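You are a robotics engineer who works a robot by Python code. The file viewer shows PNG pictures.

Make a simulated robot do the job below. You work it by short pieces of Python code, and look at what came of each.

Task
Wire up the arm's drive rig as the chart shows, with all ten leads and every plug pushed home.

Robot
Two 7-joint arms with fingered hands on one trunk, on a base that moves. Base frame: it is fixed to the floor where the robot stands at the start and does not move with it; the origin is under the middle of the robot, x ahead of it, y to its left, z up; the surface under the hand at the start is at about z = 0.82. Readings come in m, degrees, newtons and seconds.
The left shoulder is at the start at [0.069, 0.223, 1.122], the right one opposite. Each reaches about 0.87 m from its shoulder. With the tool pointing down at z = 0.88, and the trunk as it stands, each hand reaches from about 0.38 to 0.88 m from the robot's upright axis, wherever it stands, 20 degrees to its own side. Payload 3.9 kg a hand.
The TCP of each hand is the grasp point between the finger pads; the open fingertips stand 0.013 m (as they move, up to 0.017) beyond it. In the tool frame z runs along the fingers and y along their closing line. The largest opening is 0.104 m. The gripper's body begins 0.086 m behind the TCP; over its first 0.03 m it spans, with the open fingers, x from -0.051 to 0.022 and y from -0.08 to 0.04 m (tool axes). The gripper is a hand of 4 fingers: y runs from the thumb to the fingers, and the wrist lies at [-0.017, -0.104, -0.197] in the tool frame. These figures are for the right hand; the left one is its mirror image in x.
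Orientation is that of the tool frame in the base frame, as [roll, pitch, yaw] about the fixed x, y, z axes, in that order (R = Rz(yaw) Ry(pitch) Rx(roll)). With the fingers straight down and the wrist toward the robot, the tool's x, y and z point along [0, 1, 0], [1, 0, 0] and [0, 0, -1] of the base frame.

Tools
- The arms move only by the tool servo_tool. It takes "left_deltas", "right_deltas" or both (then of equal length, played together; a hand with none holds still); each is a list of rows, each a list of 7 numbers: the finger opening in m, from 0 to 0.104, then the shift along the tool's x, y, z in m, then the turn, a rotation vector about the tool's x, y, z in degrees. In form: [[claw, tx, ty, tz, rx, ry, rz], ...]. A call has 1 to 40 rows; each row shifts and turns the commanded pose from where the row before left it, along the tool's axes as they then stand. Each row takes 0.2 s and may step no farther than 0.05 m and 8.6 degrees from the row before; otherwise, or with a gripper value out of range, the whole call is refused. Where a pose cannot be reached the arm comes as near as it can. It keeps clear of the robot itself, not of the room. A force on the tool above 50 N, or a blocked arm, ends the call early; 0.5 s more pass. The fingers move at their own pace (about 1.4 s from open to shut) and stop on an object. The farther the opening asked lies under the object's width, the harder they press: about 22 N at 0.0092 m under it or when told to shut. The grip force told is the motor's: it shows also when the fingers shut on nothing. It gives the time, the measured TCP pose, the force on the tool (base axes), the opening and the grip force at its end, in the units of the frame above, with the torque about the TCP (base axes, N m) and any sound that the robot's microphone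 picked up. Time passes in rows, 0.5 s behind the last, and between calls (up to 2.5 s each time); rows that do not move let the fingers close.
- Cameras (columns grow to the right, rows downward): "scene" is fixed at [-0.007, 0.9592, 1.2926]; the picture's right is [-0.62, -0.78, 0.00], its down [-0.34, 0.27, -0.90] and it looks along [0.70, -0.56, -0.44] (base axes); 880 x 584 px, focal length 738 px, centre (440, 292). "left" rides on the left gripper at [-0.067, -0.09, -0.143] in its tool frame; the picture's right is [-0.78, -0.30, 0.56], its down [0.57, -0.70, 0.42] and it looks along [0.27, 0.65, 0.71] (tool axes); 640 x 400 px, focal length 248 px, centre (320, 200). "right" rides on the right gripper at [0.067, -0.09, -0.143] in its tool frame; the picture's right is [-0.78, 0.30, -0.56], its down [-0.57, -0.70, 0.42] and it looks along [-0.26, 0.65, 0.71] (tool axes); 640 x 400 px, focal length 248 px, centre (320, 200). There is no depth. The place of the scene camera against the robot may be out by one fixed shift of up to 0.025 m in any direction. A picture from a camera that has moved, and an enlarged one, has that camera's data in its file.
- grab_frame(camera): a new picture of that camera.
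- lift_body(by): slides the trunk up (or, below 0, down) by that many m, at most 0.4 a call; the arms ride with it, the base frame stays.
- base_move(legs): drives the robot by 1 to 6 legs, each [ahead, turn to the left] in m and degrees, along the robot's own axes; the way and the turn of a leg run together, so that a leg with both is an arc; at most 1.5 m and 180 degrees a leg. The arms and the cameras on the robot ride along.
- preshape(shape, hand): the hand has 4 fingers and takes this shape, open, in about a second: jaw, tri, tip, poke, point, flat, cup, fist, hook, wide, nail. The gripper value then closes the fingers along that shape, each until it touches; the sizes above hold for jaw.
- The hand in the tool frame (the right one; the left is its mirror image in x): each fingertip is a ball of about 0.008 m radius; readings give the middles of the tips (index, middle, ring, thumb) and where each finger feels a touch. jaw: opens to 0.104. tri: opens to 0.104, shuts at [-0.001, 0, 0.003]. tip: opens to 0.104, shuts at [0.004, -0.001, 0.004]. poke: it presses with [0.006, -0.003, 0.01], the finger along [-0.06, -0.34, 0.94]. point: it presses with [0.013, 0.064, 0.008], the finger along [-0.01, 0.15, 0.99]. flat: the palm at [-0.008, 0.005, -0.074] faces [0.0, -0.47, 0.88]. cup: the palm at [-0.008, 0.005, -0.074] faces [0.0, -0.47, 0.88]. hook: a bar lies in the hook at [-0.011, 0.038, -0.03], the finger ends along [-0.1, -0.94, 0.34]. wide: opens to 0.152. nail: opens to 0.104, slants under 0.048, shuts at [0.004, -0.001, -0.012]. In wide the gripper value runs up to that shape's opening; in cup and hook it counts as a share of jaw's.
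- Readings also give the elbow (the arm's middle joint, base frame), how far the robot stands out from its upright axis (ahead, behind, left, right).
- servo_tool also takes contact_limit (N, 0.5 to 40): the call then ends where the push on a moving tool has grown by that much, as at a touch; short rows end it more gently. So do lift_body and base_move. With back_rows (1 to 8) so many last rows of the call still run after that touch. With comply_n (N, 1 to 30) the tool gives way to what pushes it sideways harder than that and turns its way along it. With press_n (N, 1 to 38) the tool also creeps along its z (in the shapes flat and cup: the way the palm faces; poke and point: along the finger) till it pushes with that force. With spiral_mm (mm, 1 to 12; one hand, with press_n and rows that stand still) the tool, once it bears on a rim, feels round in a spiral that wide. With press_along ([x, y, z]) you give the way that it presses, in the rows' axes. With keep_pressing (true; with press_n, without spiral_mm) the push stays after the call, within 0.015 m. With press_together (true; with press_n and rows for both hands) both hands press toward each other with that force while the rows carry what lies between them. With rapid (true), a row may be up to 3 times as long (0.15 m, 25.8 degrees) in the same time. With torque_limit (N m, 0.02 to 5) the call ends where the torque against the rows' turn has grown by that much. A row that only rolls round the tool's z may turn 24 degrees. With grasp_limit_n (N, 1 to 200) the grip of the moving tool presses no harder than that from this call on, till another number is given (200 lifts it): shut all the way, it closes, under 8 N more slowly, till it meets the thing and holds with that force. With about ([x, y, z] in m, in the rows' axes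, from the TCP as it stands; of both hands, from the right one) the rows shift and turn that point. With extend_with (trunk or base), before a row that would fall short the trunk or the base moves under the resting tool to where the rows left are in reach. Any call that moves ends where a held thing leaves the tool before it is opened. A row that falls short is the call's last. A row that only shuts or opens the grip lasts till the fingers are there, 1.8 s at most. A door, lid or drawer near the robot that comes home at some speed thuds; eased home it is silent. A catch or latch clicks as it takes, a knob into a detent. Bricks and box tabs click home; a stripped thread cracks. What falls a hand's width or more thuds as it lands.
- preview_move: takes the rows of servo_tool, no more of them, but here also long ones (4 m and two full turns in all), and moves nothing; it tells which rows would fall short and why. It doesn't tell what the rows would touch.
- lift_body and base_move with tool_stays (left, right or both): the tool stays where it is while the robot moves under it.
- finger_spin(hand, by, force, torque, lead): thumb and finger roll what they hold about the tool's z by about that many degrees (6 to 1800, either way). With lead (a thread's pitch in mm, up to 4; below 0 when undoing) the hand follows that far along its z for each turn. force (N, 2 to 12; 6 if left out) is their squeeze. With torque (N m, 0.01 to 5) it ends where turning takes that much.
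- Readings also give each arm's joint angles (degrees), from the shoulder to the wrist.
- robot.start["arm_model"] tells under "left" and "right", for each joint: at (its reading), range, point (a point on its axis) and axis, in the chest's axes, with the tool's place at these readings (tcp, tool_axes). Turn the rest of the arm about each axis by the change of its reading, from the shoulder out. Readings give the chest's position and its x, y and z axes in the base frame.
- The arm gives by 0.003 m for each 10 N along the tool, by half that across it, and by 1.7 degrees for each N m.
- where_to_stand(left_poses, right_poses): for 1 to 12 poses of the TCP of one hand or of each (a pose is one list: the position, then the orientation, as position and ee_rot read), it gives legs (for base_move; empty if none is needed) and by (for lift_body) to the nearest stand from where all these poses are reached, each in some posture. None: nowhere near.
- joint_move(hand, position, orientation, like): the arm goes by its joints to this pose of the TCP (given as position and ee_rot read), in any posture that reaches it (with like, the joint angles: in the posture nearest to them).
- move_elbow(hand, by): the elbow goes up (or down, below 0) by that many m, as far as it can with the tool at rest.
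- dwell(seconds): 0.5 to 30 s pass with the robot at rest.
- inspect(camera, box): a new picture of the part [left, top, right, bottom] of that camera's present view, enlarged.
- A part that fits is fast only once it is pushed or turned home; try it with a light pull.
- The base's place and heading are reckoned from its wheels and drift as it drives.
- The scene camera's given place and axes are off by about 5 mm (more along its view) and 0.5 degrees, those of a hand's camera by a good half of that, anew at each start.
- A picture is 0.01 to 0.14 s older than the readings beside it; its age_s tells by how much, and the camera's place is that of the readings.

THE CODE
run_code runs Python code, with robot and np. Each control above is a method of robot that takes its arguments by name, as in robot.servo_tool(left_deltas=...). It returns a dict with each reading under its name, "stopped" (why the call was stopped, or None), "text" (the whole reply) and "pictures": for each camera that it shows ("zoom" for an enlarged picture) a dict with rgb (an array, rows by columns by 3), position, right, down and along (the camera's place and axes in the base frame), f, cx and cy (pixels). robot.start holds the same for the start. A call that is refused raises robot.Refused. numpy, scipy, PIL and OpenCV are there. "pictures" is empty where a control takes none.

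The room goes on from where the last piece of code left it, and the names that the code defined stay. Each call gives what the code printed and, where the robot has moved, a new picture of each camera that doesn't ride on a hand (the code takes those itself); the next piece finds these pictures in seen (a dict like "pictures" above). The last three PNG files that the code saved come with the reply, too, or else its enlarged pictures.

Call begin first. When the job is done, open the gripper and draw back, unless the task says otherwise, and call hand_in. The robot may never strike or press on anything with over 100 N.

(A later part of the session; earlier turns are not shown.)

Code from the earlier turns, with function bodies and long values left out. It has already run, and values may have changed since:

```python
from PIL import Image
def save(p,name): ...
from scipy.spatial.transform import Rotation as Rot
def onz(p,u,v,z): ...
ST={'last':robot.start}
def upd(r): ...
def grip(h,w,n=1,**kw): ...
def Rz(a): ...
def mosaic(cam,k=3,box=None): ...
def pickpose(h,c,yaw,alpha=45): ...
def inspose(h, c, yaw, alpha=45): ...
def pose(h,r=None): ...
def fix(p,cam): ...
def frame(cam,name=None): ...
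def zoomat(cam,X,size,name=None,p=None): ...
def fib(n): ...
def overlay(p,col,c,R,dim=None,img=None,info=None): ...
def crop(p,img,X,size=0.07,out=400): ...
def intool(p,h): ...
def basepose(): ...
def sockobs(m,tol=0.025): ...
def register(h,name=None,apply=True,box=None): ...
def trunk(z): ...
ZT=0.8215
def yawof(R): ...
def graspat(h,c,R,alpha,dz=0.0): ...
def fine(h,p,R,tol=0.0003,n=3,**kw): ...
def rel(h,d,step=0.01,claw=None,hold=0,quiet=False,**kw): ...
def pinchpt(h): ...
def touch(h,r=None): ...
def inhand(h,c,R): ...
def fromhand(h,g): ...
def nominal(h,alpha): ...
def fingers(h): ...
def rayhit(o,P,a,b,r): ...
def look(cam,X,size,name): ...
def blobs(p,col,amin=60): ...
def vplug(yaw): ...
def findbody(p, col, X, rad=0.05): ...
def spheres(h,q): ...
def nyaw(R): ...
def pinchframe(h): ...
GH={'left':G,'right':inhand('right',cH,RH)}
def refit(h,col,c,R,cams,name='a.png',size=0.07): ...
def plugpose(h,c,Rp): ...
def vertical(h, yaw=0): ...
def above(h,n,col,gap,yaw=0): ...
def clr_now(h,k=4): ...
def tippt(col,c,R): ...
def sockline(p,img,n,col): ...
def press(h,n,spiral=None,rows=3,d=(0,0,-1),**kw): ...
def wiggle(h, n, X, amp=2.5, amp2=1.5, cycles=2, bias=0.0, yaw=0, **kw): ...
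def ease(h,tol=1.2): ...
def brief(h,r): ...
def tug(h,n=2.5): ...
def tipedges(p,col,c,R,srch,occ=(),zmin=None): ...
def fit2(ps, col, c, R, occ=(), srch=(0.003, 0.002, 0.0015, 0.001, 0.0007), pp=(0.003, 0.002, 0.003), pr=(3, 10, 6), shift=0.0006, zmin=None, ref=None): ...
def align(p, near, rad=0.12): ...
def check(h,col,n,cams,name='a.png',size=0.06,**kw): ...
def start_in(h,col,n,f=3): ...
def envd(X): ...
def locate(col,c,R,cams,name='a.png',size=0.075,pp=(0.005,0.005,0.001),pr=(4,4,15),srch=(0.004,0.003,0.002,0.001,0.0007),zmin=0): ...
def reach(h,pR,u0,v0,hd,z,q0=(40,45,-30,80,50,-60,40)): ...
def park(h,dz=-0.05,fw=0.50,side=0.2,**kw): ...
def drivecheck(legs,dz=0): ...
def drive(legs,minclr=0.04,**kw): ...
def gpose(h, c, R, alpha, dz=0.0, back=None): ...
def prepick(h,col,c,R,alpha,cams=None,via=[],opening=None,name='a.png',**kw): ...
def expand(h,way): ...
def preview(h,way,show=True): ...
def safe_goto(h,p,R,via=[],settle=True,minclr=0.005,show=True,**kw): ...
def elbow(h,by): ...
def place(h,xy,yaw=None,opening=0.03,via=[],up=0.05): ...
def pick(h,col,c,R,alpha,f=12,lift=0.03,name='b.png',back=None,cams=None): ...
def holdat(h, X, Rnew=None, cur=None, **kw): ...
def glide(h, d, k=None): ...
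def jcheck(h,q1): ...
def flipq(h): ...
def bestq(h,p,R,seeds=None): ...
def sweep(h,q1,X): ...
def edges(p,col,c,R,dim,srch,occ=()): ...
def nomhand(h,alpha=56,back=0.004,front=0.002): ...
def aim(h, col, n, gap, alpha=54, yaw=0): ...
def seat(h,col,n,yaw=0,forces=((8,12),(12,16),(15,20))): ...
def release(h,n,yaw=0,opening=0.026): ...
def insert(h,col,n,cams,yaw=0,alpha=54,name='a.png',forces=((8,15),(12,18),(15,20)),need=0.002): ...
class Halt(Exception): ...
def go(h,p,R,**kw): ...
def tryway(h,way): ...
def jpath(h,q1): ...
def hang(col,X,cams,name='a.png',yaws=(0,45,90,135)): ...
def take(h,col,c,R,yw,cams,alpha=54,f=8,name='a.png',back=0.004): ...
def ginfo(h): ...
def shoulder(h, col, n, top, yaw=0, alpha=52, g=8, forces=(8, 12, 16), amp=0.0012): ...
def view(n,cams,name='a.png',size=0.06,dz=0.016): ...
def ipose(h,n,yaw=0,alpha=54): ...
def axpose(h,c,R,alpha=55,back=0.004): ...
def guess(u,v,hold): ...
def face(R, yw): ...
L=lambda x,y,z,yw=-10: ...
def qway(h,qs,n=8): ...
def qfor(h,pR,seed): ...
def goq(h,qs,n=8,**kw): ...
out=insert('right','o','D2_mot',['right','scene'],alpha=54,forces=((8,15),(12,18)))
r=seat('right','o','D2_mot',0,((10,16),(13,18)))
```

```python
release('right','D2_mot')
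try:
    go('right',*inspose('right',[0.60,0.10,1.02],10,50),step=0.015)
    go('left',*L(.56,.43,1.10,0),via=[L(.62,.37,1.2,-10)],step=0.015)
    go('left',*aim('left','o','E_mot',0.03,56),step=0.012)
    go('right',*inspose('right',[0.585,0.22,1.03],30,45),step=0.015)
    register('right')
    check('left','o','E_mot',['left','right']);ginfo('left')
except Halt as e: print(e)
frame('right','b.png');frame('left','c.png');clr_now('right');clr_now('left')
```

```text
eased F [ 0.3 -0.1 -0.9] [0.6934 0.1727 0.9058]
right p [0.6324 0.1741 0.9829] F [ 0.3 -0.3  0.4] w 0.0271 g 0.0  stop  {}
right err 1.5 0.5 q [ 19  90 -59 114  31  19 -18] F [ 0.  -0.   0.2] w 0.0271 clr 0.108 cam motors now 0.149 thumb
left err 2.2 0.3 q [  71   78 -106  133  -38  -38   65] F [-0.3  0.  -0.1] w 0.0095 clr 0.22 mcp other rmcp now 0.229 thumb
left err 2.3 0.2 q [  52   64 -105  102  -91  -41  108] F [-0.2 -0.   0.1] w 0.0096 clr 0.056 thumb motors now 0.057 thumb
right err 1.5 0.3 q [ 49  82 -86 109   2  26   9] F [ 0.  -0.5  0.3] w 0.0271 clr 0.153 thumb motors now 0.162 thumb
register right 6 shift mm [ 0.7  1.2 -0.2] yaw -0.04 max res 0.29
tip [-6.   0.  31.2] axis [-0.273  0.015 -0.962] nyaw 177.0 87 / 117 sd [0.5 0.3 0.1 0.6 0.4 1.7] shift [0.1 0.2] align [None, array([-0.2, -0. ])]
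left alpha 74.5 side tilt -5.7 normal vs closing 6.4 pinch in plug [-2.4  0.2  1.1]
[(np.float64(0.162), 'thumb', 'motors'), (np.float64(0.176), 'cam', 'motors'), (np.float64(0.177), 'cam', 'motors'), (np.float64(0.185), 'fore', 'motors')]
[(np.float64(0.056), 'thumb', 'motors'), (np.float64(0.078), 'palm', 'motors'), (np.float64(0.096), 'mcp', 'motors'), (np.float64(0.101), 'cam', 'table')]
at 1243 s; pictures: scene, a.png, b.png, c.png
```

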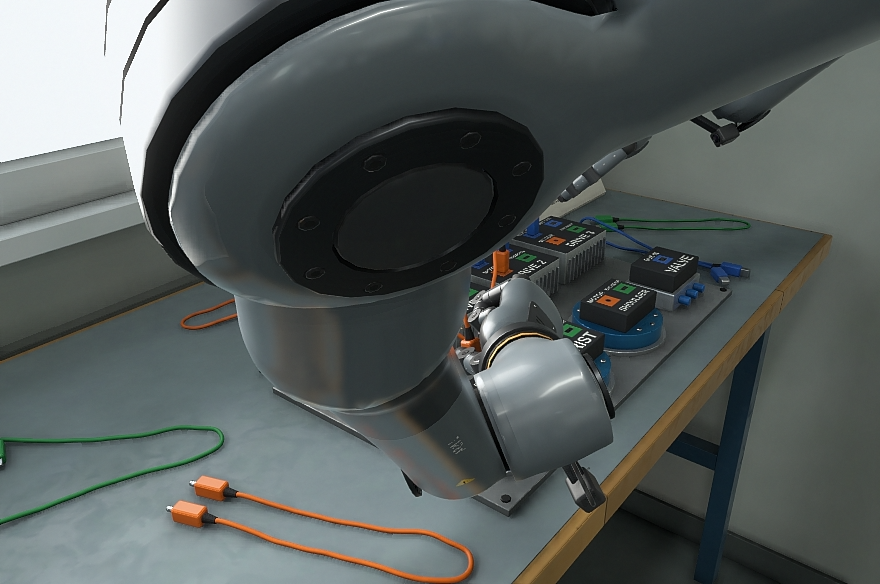

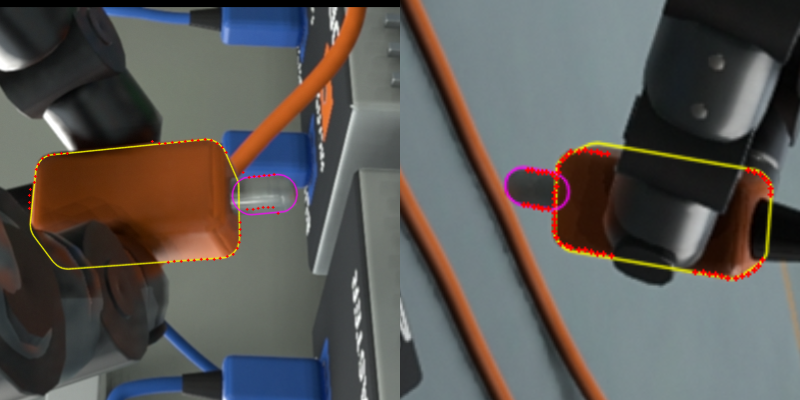

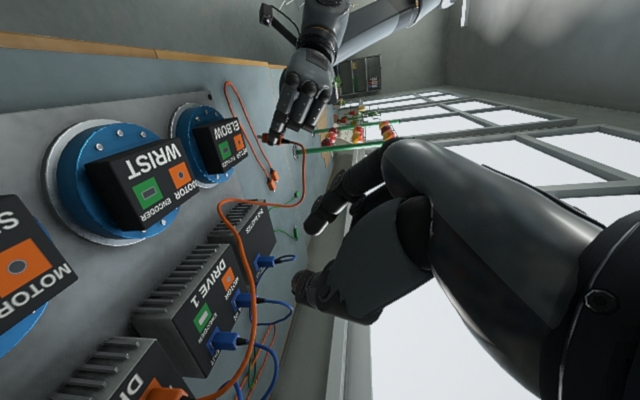

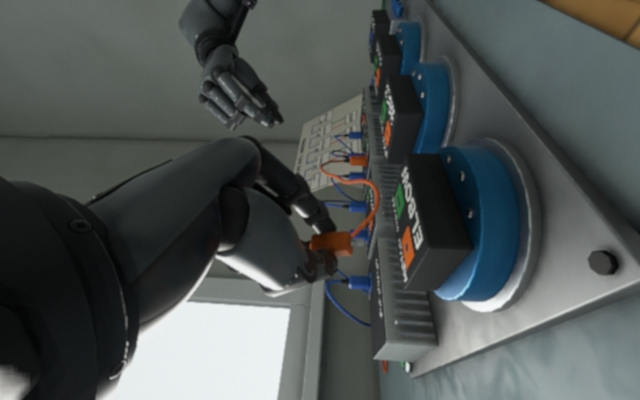

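```python
out=insert('left','o','E_mot',['left','right'],alpha=63,forces=((8,15),(11,18)),need=0.0003)
print(out)
```

```text
left err 1.3 0.5 q [  47   59 -104   97  -90  -47  103] F [-0.   0.2  0.1] w 0.0103 clr 0.033 thumb motors now 0.033 thumb
tip [ 0.5 -1.  12.2] axis [-0.203 -0.028 -0.979] nyaw 178.2 82 / 106 sd [0.5 0.3 0.1 0.5 0.4 1.6] shift [-0.8  0.1] align [None, array([-0.1, -0.1])]
tip [-1.   1.3  1.4] axis [-0.2    0.001 -0.98 ] nyaw 179.9 84 / 99 sd [0.5 0.3 0.1 0.6 0.4 1.5] shift [0. 0.] align [None, array([-0.1, -0.1])]
[(np.float64(0.025), 'thumb', 'motors'), (np.float64(0.046), 'palm', 'motors')]
left p [0.5428 0.4441 0.9086] F [ 1.5 -0.3  2.6] w 0.0104 g 8.4 i--t stop  {}
moved mm [-4.8 -1.9 -5. ] planned [-4.5 -1.3  0. ]
tip [-0.2 -0.8 -2.5] axis [-0.009  0.024 -1.   ] nyaw -179.9 80 / 93 sd [0.5 0.3 0.1 0.5 0.4 1.5] shift [0.6 0.1] align [None, array([-0.1, -0.2])]
left p [0.5428 0.4453 0.9062] F [ 0.5 -0.2  7.6] w 0.0087 g 14.9 i--t stop  {}
moved mm [-0.   1.1 -2.4] tips [-0.0082, 0.0118, 0.0032] [0.0012, -0.0133, 0.0019] t 1254.0
[(np.float64(0.015), 'thumb', 'motors'), (np.float64(0.041), 'palm', 'motors')]
left p [0.5429 0.4448 0.9018] F [-0.6  2.  10.8] w 0.0089 g 18.5 i--t stop  {'heard': 'snap'}
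moved mm [ 0.1 -0.4 -4.4] tips [-0.0077, 0.0099, 0.0039] [0.0012, -0.0133, 0.0019] t 1258.8
[(np.float64(0.013), 'thumb', 'motors'), (np.float64(0.038), 'palm', 'motors')]
snap
at 1259 s; pictures: scene, a.png
```

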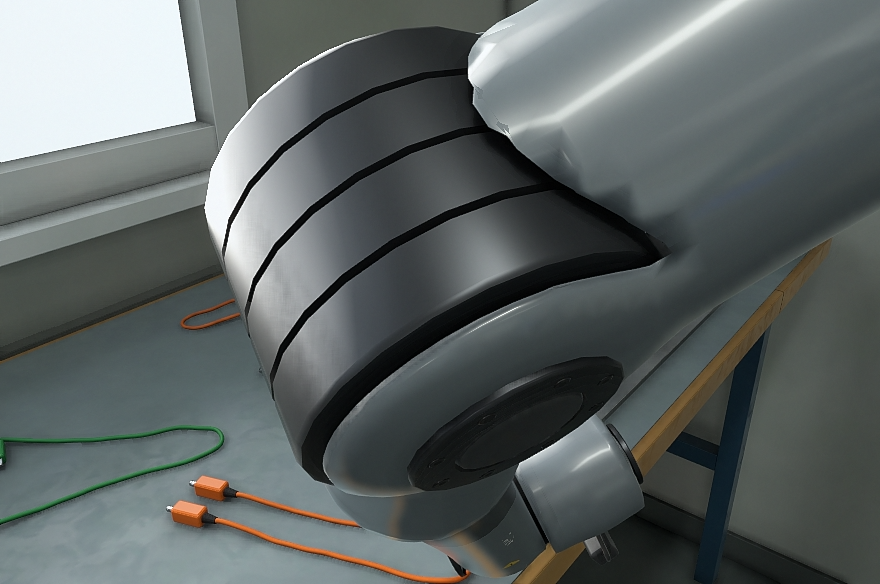

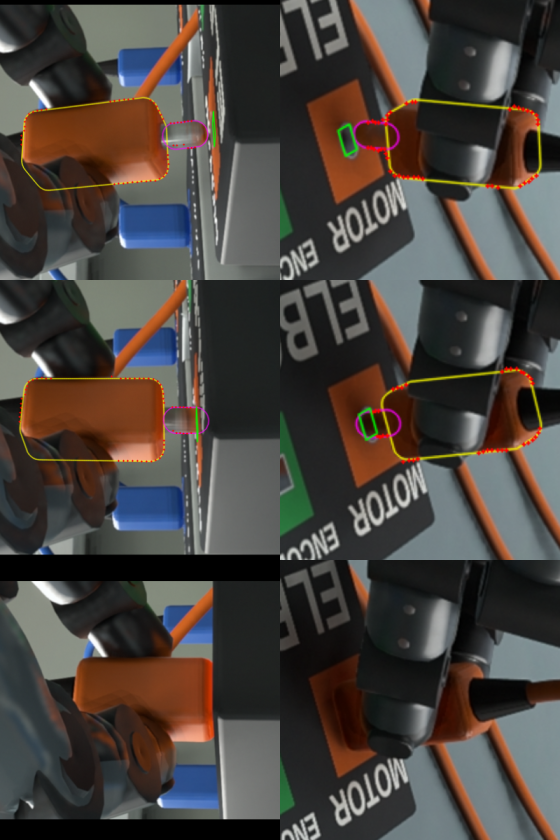

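```python
release('left','E_mot')
try:
    go('right',*inspose('right',[0.60,0.15,1.12],10,50),step=0.02)
    go('left',*L(.56,.50,1.08,-10),step=0.02)
except Halt as e: print(e)
m=fix(mosaic('left',2,[320,0,640,400]),'left');save(m,'a.png')
look('scene',[0.80,0.6,0.83],400,'b.png')
```

```text
eased F [ 0.4 -0.1 -1.4] [0.5429 0.4448 0.9042]
left p [0.4826 0.4452 0.9787] F [-0.5 -0.9 -0.2] w 0.0261 g 0.1  stop  {}
right err 2.4 0.3 q [ 25  99 -54 127  30  10  -6] F [-0.  -0.1  0.1] w 0.0271 clr 0.192 thumb motors now 0.25 thumb
left err 1.4 0.2 q [  65   92  -95  123 -101  -14  126] F [ 0.1  0.1 -0.4] w 0.0261 clr 0.12 thumb plugs now 0.189 thumb
at 1270 s; pictures: scene, a.png, b.png
```

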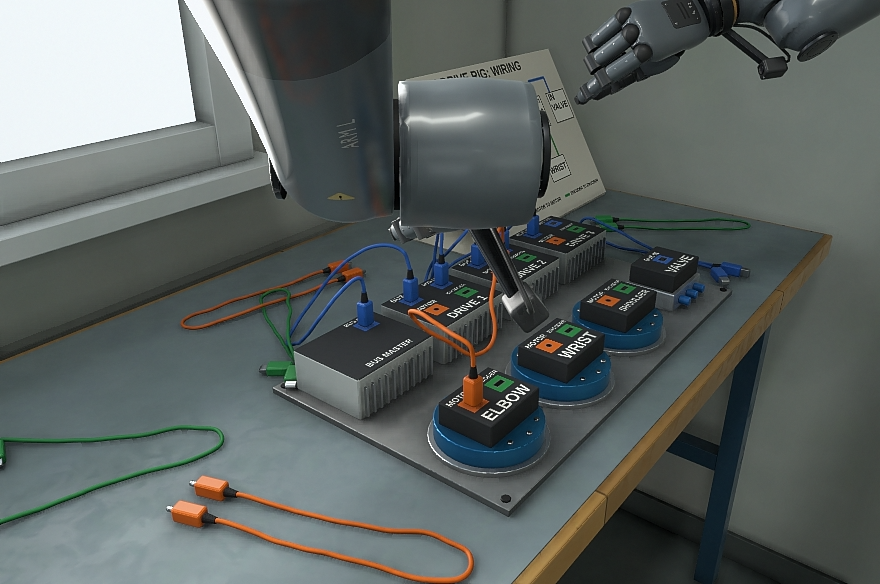

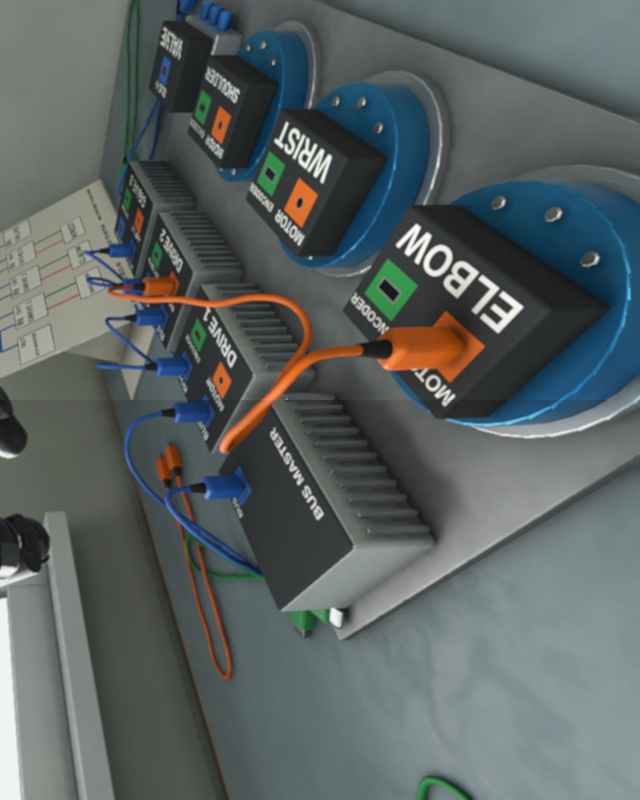

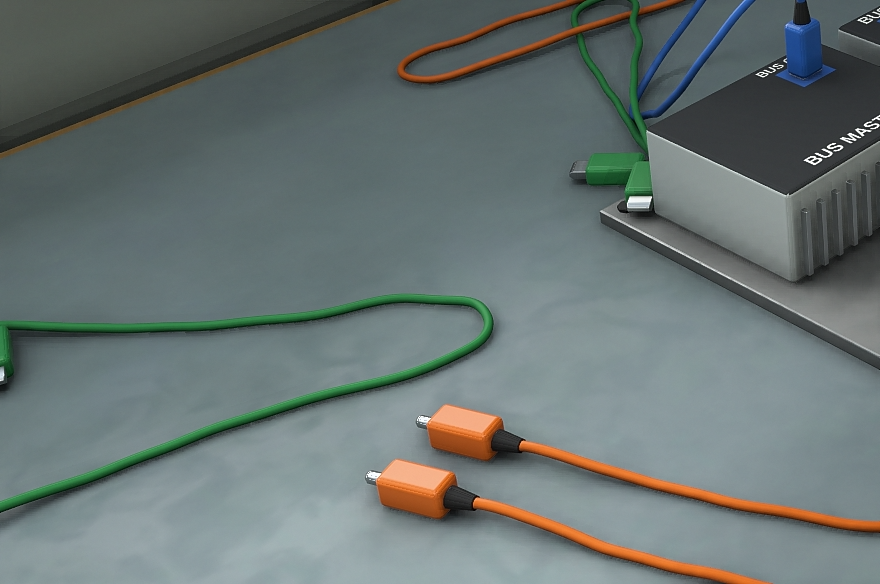

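```python
try:
    go('right',*inspose('right',[0.58,0.12,1.22],10,50),step=0.025)
    c0=np.array([0.80,0.81,ZT+0.0064])
    q=qfor('left',pickpose('left',[0.62,0.70,1.10],-55,80),(10,55,-30,100,20,-45,60));print(q.round())
    goq('left',[q],step=0.025,claw=0.03)
    drive([[0.08,0]]);trunk(1.24)
    register('right')
    go('left',*gpose('left',c0+[-0.04,-0.03,0],Rz(120),-85,0.10),step=0.02)
except Halt as e: print(e)
frame('left','b.png');clr_now('left');clr_now('right')
```

```text
right err 1.6 0.5 q [ 30 120 -51 132  31  22   7] F [-0.2 -0.1 -0.1] w 0.0271 clr 0.237 elbow wallR now 0.287 elbow
[ 20.  66. -25. 122.  34. -93.  98.]
left err 3.3 0.4 q [ 65  92 -80 127  50 -72 118] F [-0.   0.4  0.1] w 0.0296 clr 0.204 rmcp pole now 0.207 rmcp
base [ 0.1393  0.3738 -0.7741] None clr (np.float64(0.199), 'left rmcp', 'pole') []
chest [0.1374 0.3725 1.2408] None
register right 3 shift mm [-0.8 -0.4  0. ] yaw -0.07 max res 0.08
left err 1.5 0.5 q [ 59  82 -83 103  46 -59 104] F [-0.2 -0.2  0.2] w 0.0296 clr 0.123 rmcp pole now 0.121 rmcp
[(np.float64(0.121), 'rmcp', 'pole'), (np.float64(0.129), 'palm', 'pole'), (np.float64(0.151), 'thumb', 'table'), (np.float64(0.154), 'mcp', 'pole')]
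[(np.float64(0.243), 'thumb', 'plugs'), (np.float64(0.255), 'cam', 'motors'), (np.float64(0.255), 'cam', 'motors'), (np.float64(0.261), 'palm', 'plugs')]
at 1284 s; pictures: scene, b.png
```

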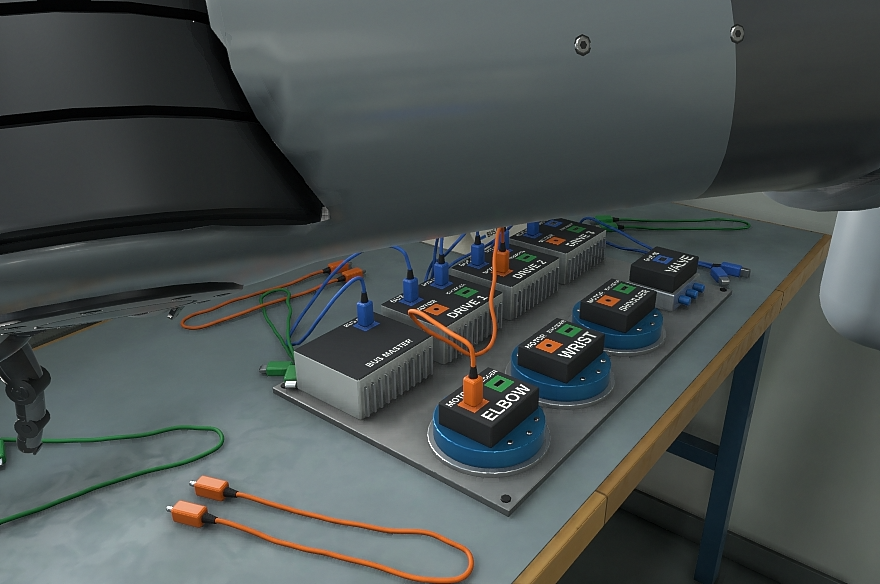

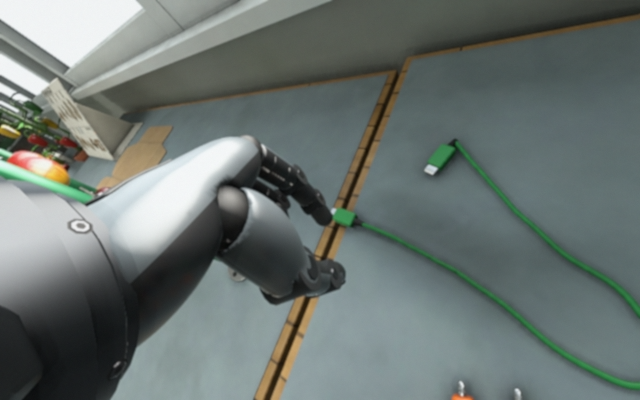

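```python
pl=frame('left')
A=onz(pl,344,217,ZT+0.0064);A2=onz(pl,360,222,ZT+0.0064);B=onz(pl,441,156,ZT+0.0064);B2=onz(pl,431,171,ZT+0.0064)
ya=np.degrees(np.arctan2(*(A-A2)[1::-1]));yb=np.degrees(np.arctan2(*(B2-B)[1::-1]));print(A,ya,B,yb)
cA,RA,iA=locate('g',A,ya,['left'],'a.png',pr=(6,8,15),pp=(0.004,0.004,0.001))
cB,RB,iB=locate('g',B,yb,['left'],'b.png')
look('left',A,120,'c.png')
```

```text
[0.8148 0.8352 0.8279] 86.25471842317098 [0.9131 0.7448 0.8279] 164.76810332293024
plug [0.8142 0.8333 0.828 ] yaw 83.2 pitch/roll [-1.5  3.6] 68 / 81 sd [0.3 0.5 0.9 1.8 2.  0.5]
plug [0.9106 0.7435 0.8284] yaw 158.8 pitch/roll [-0.2  1.9] 93 / 98 sd [0.6 0.2 0.8 1.6 1.7 0.8]
at 1284 s; pictures: a.png, b.png, c.png
```

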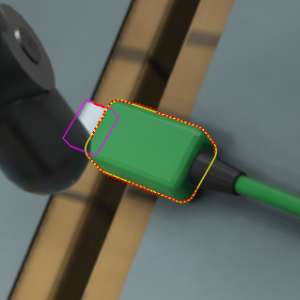

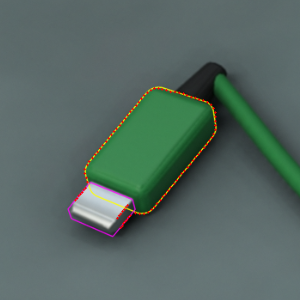

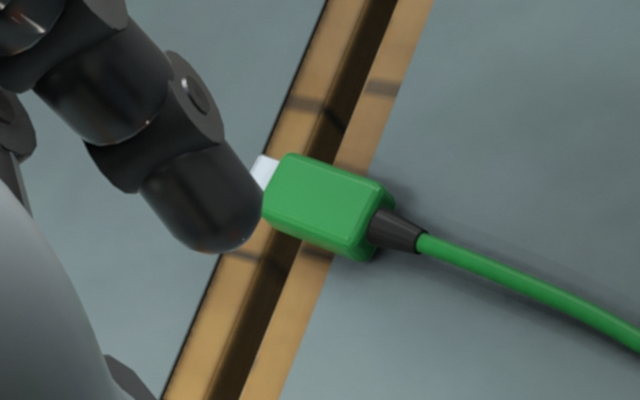

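```python
out=prepick('left','g',cA,Rz(yawof(RA)),-85,opening=0.028,step=0.015)
if out:
    c,R=out
    out=pick('left','g',c,Rz(yawof(R)),-85,f=10,back=0.003)
    ginfo('left')
```

```text
left err 3.0 0.4 q [ 60  72 -86  68  86 -26  29] F [-0.1 -0.   0. ] w 0.0282 clr 0.035 wrist pole now 0.037 wrist
plug [0.8137 0.8349 0.8281] yaw 83.5 pitch/roll [0.3 1.2] 100 / 102 sd [0.2 0.1 0.4 1.7 1.4 0.7]
down True tips z 0.0081 0.0089 off [1.2 0.7 1.9] []
left p [0.8127 0.8379 0.8338] F [0.9 0.1 2.8] w 0.0097 g 10.2 i--t stop  {}
left p [0.8126 0.8378 0.8626] F [ 0.3  0.4 -0.6] w 0.0106 g 9.9 i--t stop  {}
tip [0.812  0.8353 0.8551] axis [ 0.205  0.978 -0.029] nyaw 45.3 39 / 44 sd [0.7 0.5 1.4 2.9 2.3 1.1] shift [] align []
left alpha 93.3 side tilt 5.0 normal vs closing 1.1 pinch in plug [-1.8 -0.4  4.6]
at 1296 s; pictures: scene, a.png, b.png
```

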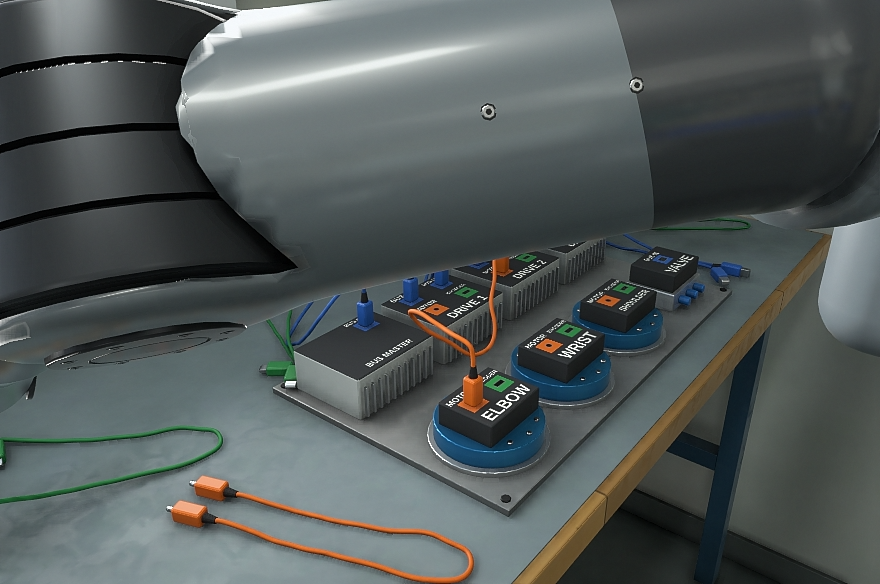

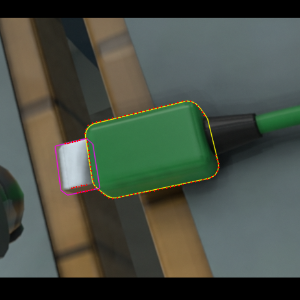

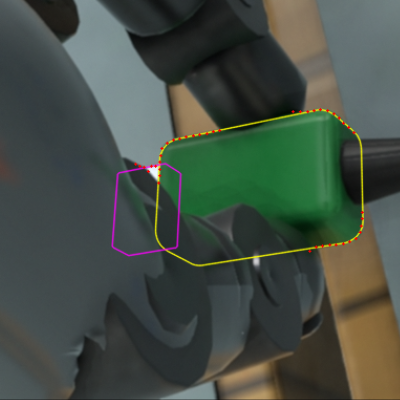

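```python
try:
    p0,R0=pose('left')
    go('left',np.array([0.79,0.72,1.0]),R0,via=[(p0+[0,-0.03,0.04],R0)],step=0.015)
    q=qfor('left',L(.80,.68,1.17,-15),(70,75,-85,90,10,10,50));print(q.round())
    print(np.array([w[0] for w in qway('left',[q])]).round(2))
    goq('left',[q],step=0.015)
    trunk(1.44)
except Halt as e: print(e)
frame('left','b.png');print(touch('left'),ST['last']['left_grip_width'],pose('left')[0])
```

```text
left err 2.0 0.0 q [ 70  84 -84 102  64 -43  62] F [-0.   0.3 -0.3] w 0.0108 clr 0.077 wrist pole now 0.179 wrist
[ 65.  93. -77.  88.  -1.  43.  34.]
[[0.83 0.73 1.04]
 [0.85 0.73 1.07]
 [0.86 0.72 1.11]
 [0.87 0.71 1.14]
 [0.86 0.7  1.16]
 [0.85 0.69 1.18]
 [0.83 0.68 1.18]
 [0.8  0.68 1.18]]
left err 2.7 0.4 q [ 78  95 -94  91   7  41  29] F [ 0.2  0.3 -0.6] w 0.0107 clr 0.072 fore pole now 0.088 fore
chest [0.1378 0.3711 1.4388] None
[[-0.0058, 0.0085, 0.0035], None, None, [-0.0014, -0.0096, 0.0029]] 0.0107 [0.7997 0.6804 1.3717]
at 1309 s; pictures: scene, b.png
```

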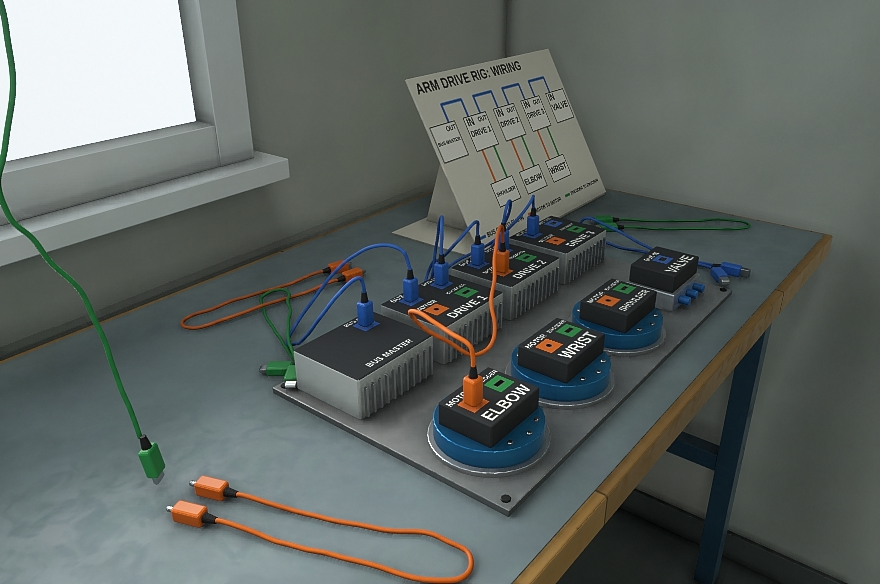

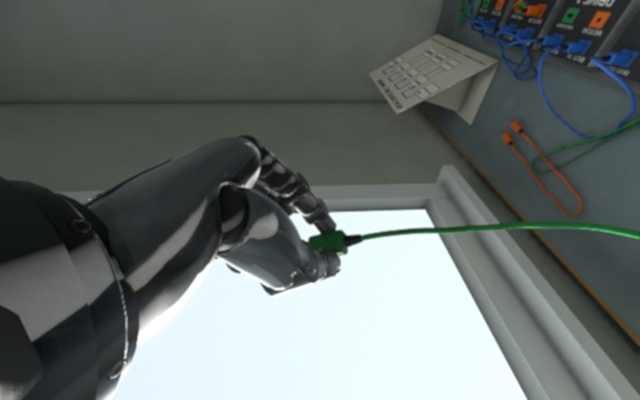

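```python
glide('left',[-0.02,-0.06,0.17])
drive([[-0.08,0]])
glide('left',[-0.02,-0.26,0.0])
print(pose('left')[0],ST['last']['left_joint angles'])
try: go('right',*inspose('right',[0.60,0.31,1.11],15,54),step=0.025,claw=0.04)
except Halt as e: print(e)
register('right')
upd(robot.dwell(seconds=8.0))
frame('right','b.png')
res=hang('g',[0.67,0.36,1.06],['right','scene'])
```

```text
base [ 0.0582  0.3731 -0.4044] None clr (np.float64(0.287), 'right elbow', 'wallR') []
[0.677  0.3593 1.5427] [118.1, 71.3, -100.0, 96.9, -37.3, 19.8, 101.3]
right err 1.1 0.3 q [ 17  56 -53 118  21 -10 -29] F [ 0.4  0.1 -0.1] w 0.0402 clr 0.232 cam motors now 0.233 cam
register right 3 shift mm [-0.7 -0.7  0.5] yaw 0.14 max res 0.13
tri [0.6797 0.364  1.0241] [0.0003 0.0003]
[(42, 21, 27, 15), (44, 18, 29, 7), (134, 61, 73, 49), (129, 21, 34, 8)]
hang [0.6762 0.3707 1.0245] [ 0.07  0.04 -1.  ] nyaw 134
at 1336 s; pictures: scene, b.png, a.png
```

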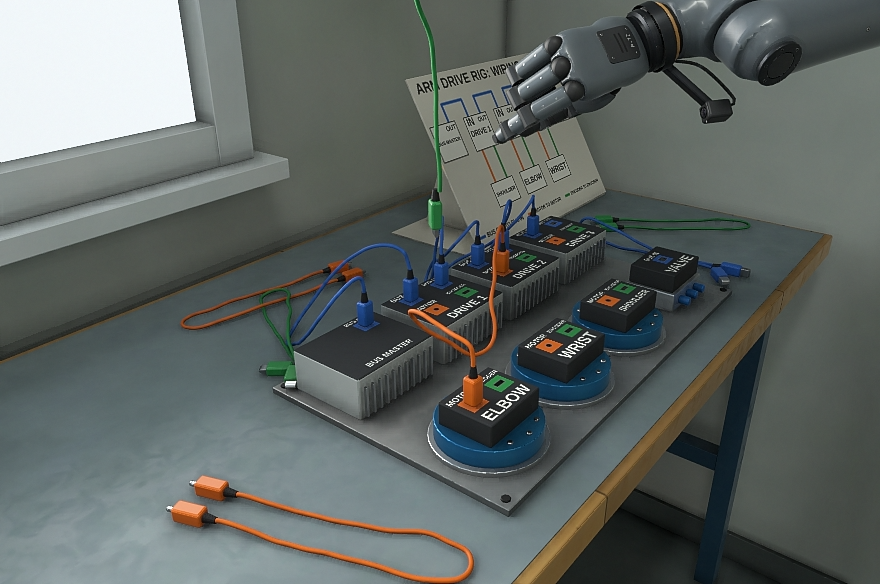

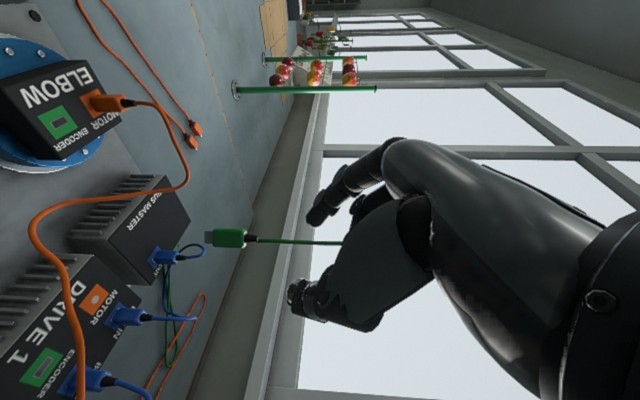

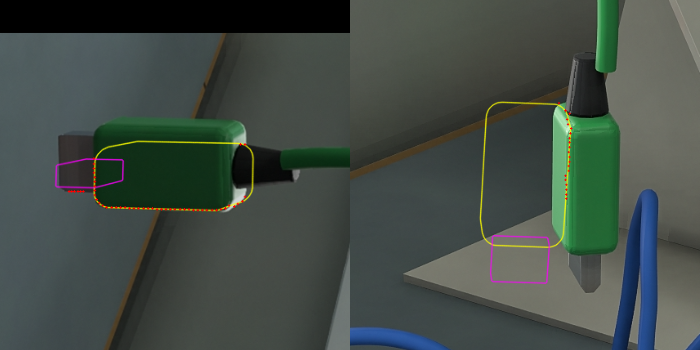

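```python
glide('left',[0,0,0.05]);print(ST['last']['left_joint angles'])
try: go('right',*inspose('right',[0.61,0.335,1.125],15,54),step=0.025,claw=0.04)
except Halt as e: print(e)
upd(robot.dwell(seconds=20.0))
res=hang('g',[0.678,0.364,1.075],['right','scene'])
```

```text
[122.1, 70.0, -98.9, 91.4, -35.6, 26.0, 102.5]
right err 2.6 0.2 q [ 20  53 -53 118  24 -14 -32] F [-0.2 -0.5 -0. ] w 0.0402 clr 0.245 cam motors now 0.245 cam
tri [0.6505 0.3609 1.075 ] [0.0004 0.0004]
[(164, 114, 141, 87), (47, 159, 193, 125), (82, 88, 129, 47), (164, 114, 139, 89)]
hang [0.6519 0.3618 1.0759] [ 0.01 -0.01 -1.  ] nyaw 47
at 1362 s; pictures: scene, a.png
```

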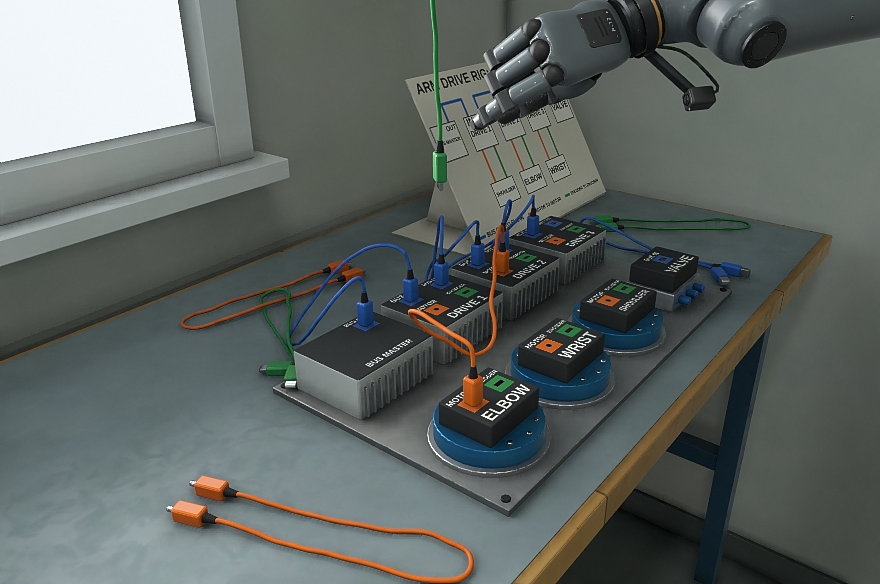

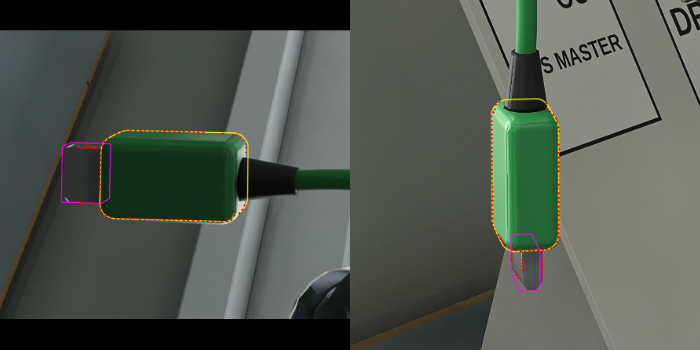

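```python
out=take('right','g',*res,47,['right','scene'],alpha=54,back=0.005)
ginfo('right')
```

```text
right err 0.9 0.2 q [  71   48 -111   81   29   41  -15] F [-0.   0.1  0.3] w 0.0369 clr 0.188 thumb plugs now 0.187 thumb
plug [0.6514 0.3617 1.0754] yaw -41.2 pitch/roll [-84.6   5.4] 83 / 137 sd [0.3 0.6 0.2 0.7 0.5 1.3]
off [-1.1  0.4 -0.6] nyaw -127
plug [0.6521 0.361  1.0753] yaw -50.2 pitch/roll [-86.3   3.7] 98 / 131 sd [0.3 0.6 0.2 0.5 0.4 0.9]
off [-0.1 -1.3 -1.1] nyaw -129
right p [0.6509 0.362  1.0865] F [-0.   0.1  0.1] w 0.016 g 7.4 i--t stop  {}
[0.0085, 0.0125, 0.0045] [-0.0009, -0.0176, 0.0022]
tip [0.6542 0.3613 1.0763] axis [ 0.074 -0.085 -0.994] nyaw -109.2 86 / 114 sd [0.2 0.6 0.2 0.7 0.4 1.1] shift [0.3 0.5] align []
right alpha 55.0 side tilt -6.4 normal vs closing -23.6 pinch in plug [-5.4 -2.7  0.5]
at 1371 s; pictures: scene, a.png
```

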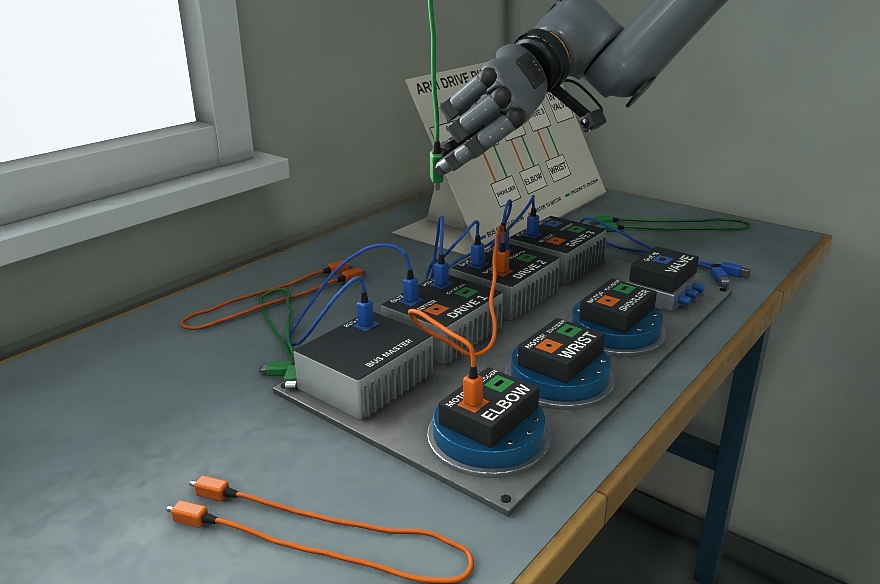

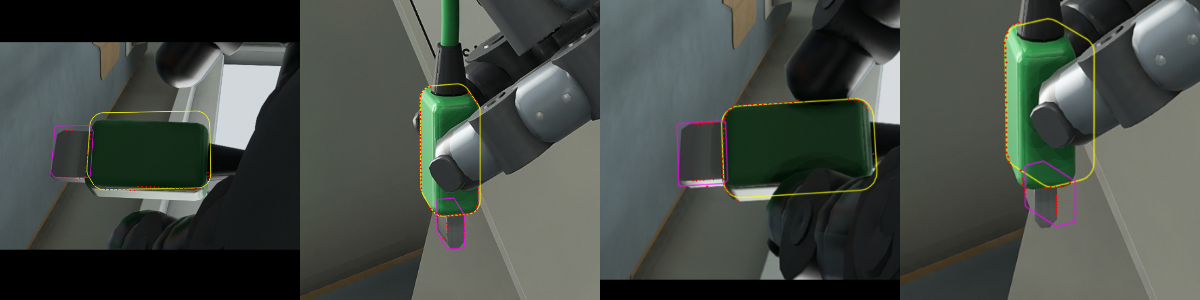

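```python
try:
    go('left',*L(.66,.47,1.50,-15),step=0.02)
    go('right',*inspose('right',[0.67,0.29,1.13],5,54),step=0.015)
    GH['right']=nomhand('right',55,0.005,0.001)
    check('right','g',None,['right','scene'],'a.png',pp=(0.003,0.003,0.003),pr=(15,8,8));ginfo('right')
    go('left',*L(.66,.53,1.17,-15),step=0.02)
    go('right',*inspose('right',[0.66,0.36,1.50],15,54),via=[inspose('right',[0.66,0.29,1.40],10,54)],step=0.02)
    go('left',*L(.69,.43,1.14,-15),step=0.015)
except Halt as e: print(e)
frame('left','b.png')
```

```text
left err 2.3 0.5 q [102  90 -91 107 -29  23  82] F [0.1 0.1 0.1] w 0.0096 clr 0.369 thumb other rmcp now 0.403 fore
right err 2.9 0.4 q [ 18  46 -44 112  24 -20 -33] F [-0.2  0.3 -0.4] w 0.0162 clr 0.203 thumb plugs now 0.238 thumb
tip [0.6725 0.2894 1.1252] axis [-0.049 -0.08  -0.996] nyaw -176.4 115 / 126 sd [0.5 0.3 0.2 0.5 0.7 1.2] shift [0.4 0.5] align []
right alpha 57.2 side tilt -4.4 normal vs closing 1.0 pinch in plug [-3.3 -0.   5.2]
left err 3.9 0.3 q [ 28  74 -55 106 -11  14  20] F [ 0.3  0.2 -0.4] w 0.0096 clr 0.169 mcp other mcp now 0.267 wrist
right err 1.2 0.3 q [ 66  60 -35 120  73 -48 -30] F [-0.3  0.3 -0.3] w 0.0152 clr 0.168 mcp other mcp now 0.356 elbow
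left err 3.4 0.3 q [ 40  57 -66  97 -14   4  21] F [-0.1 -0.5  0.2] w 0.0099 clr 0.235 fore plugs now 0.239 cam
at 1391 s; pictures: scene, a.png, b.png
```

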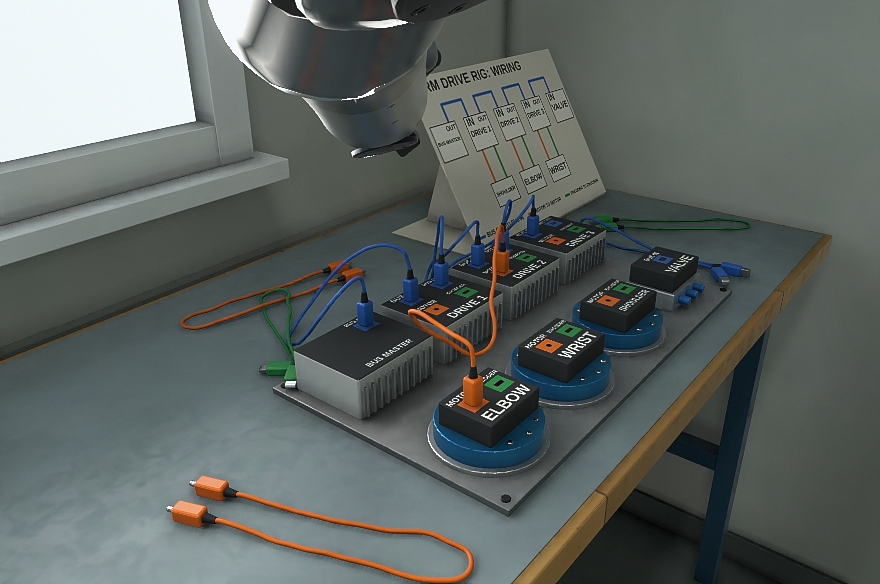

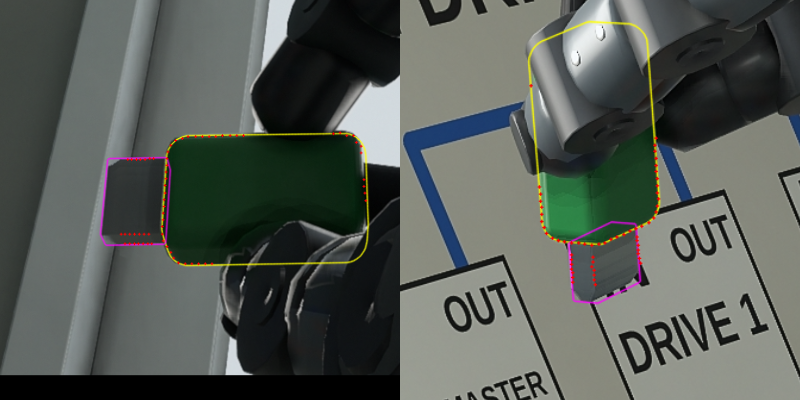

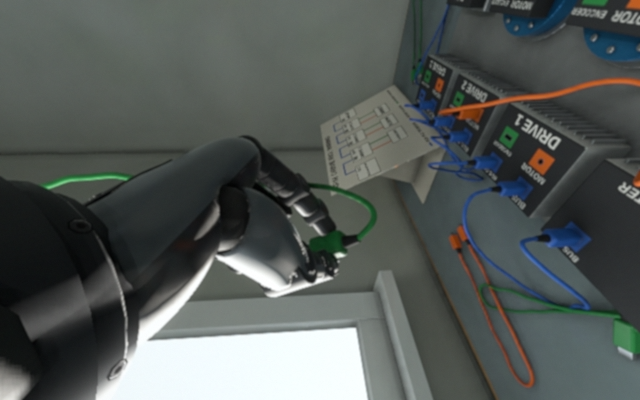

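```python
check('right','g',None,['right'],'a.png',pp=(0.002,0.002,0.002),pr=(5,5,5));ginfo('right')
print(touch('right'),ST['last']['right_fingertips'],ST['last']['right_grasp_force'])
c,R=GH['right']
for X in (np.array(ST['last']['right_fingertips'][0]),np.array(ST['last']['right_fingertips'][3]),np.array(touch('right')[0]),np.array(touch('right')[3])): print((R.T@(X-c)*1000).round(1))
```

```text
tip [0.6651 0.3603 1.4966] axis [ 0.008 -0.154 -0.988] nyaw -164.6 12 / 28 sd [1.4 1.1 0.6 2.9 3.6 4.5] shift [] align []
right alpha 56.6 side tilt -8.6 normal vs closing -0.2 pinch in plug [-2.8  0.5  4.2]
[[0.0062, 0.0081, 0.0037], None, None, [0.0023, -0.0112, 0.0034]] [[0.0085, 0.0125, 0.0045], [-0.011, -0.0016, -0.0566], [-0.0306, -0.0028, -0.0643], [0.0001, -0.0162, 0.0016]] 7.7
[ -3.9 -13.9   3.4]
[-0.6 15.8  6. ]
[-4.3 -8.9  3.5]
[ 0.1 10.2  4.8]
at 1393 s; pictures: a.png
```

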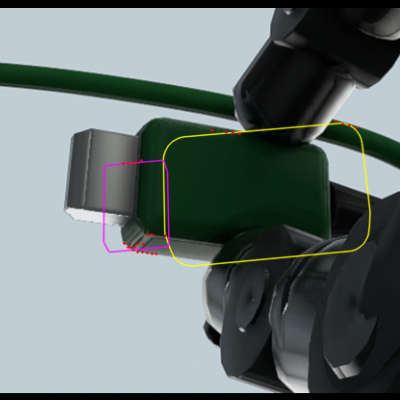

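```python
def refit(h,col,cams,name='a.png',pitches=(-30,-15,0,15),slides=(0,0.005),show=True):
    c0,R0=fromhand(h,GH[h]);p,Rt=pose(h);o,P=pinchframe(h);pin=p+Rt@o;y=Rt@P[:,1]
    ps=[zoomat(k,c0+R0[:,0]*0.01,147 if k=='scene' else 130) for k in cams];occ=fingers('left')+fingers('right');out=[]
    for a in pitches:
        Q=Rot.from_rotvec(y*a,degrees=True).as_matrix()
        for s in slides:
            c,R,info=fit2(ps,col,pin+Q@(c0-pin+R0[:,0]*s),Q@R0,occ,(0.004,0.003,0.002,0.001,0.0007),(0.003,0.003,0.003),(10,10,10),zmin=0)
            out.append((info['n']*2-info['of'],c,R,info))
    print([o[0] for o in out]);_,c,R,info=max(out,key=lambda o:o[0]);GH[h]=inhand(h,c,R)
    Image.fromarray(np.hstack([crop(p,overlay(p,col,c,R,info=info),c+R[:,0]*0.005,0.06,400) for p in info['ps']])).save(name);ginfo(h);return c,R
refit('right','g',['right'],pitches=(-40,-25,-10,10,25,40))
c,R=GH['right']
for X in (np.array(touch('right')[0]),np.array(touch('right')[3])): print((R.T@(X-c)*1000).round(1))
```

```text
[-1, 12, 12, 11, 0, 32, 40, 23, 3, 22, 3, 7]
right alpha 61.4 side tilt -2.6 normal vs closing -16.5 pinch in plug [-6.2  1.   3.6]
[-6.8 -8.   0.4]
[-4.3 10.4  6.9]
at 1394 s; pictures: a.png
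```

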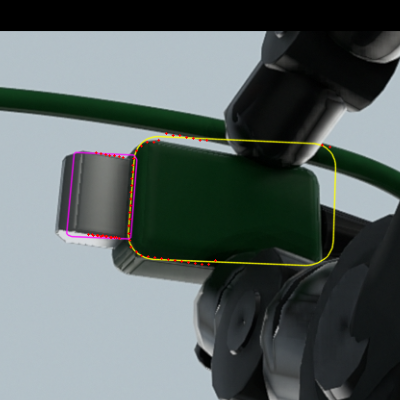

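```python
try:
    go('left',*L(.68,.53,1.17,-15),step=0.02)
    go('right',*inspose('right',[0.67,0.29,1.13],10,54),via=[inspose('right',[0.66,0.29,1.40],10,54)],step=0.02)
    q=qfor('left',L(.68,.42,1.45,-15),(105,75,-95,100,-30,20,90));goq('left',[q],step=0.02)
    go('left',*L(.67,.36,1.58,-15),step=0.02)
    go('right',*inspose('right',[0.665,0.355,1.085],10,54),step=0.01)
    check('right','g',None,['right','scene'],'b.png');ginfo('right')
    grip('right',0.04,3,quiet=True)
    go('right',*inspose('right',[0.605,0.335,1.11],15,54),step=0.015)
    upd(robot.dwell(seconds=10.0))
    res=hang('g',[0.66,0.36,1.065],['right','scene'])
except Halt as e: print(e)
```

```text
left err 2.3 0.2 q [ 32  71 -58 101 -11  15  20] F [-0.1 -0.3  0.1] w 0.0099 clr 0.253 fore pole now 0.262 wrist
right err 3.5 0.1 q [ 23  53 -48 112  37 -14 -40] F [ 0.6  0.  -0.2] w 0.0158 clr 0.171 mcp other mcp now 0.236 thumb
left err 1.0 0.3 q [ 108   81 -105  109  -15   10   69] F [ 0.1  0.2 -0.1] w 0.01 clr 0.166 mcp other rmcp now 0.402 fore
left err 0.7 0.1 q [ 134   70 -116   97  -15   19   87] F [-0.   0.4 -0.2] w 0.01 clr 0.3 mcp other palm now 0.503 thumb
right err 3.3 0.1 q [ 20  36 -49 103  25 -18 -41] F [0.2 0.1 0.1] w 0.0151 clr 0.2 thumb plugs now 0.2 thumb
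tip [0.6666 0.3586 1.0784] axis [-0.371 -0.121 -0.921] nyaw -151.5 58 / 85 sd [0.6 0.3 0.2 1.3 1.  1.7] shift [0.2 0.2] align []
right alpha 76.8 side tilt -3.1 normal vs closing -16.9 pinch in plug [-5.4  0.2  2.7]
right err 2.5 0.1 q [ 16  50 -50 118  28 -16 -40] F [-0.2 -0.3  0.1] w 0.0404 clr 0.214 cam motors now 0.232 cam
tri [0.6304 0.3417 1.086 ] [0.0002 0.0002]
[(174, 47, 80, 13), (99, 68, 115, 20), (100, 33, 58, 8), (133, 24, 52, -4)]
hang [0.6323 0.3419 1.0872] [ 0.24  0.43 -0.87] nyaw 99
at 1426 s; pictures: scene, b.png, a.png
```

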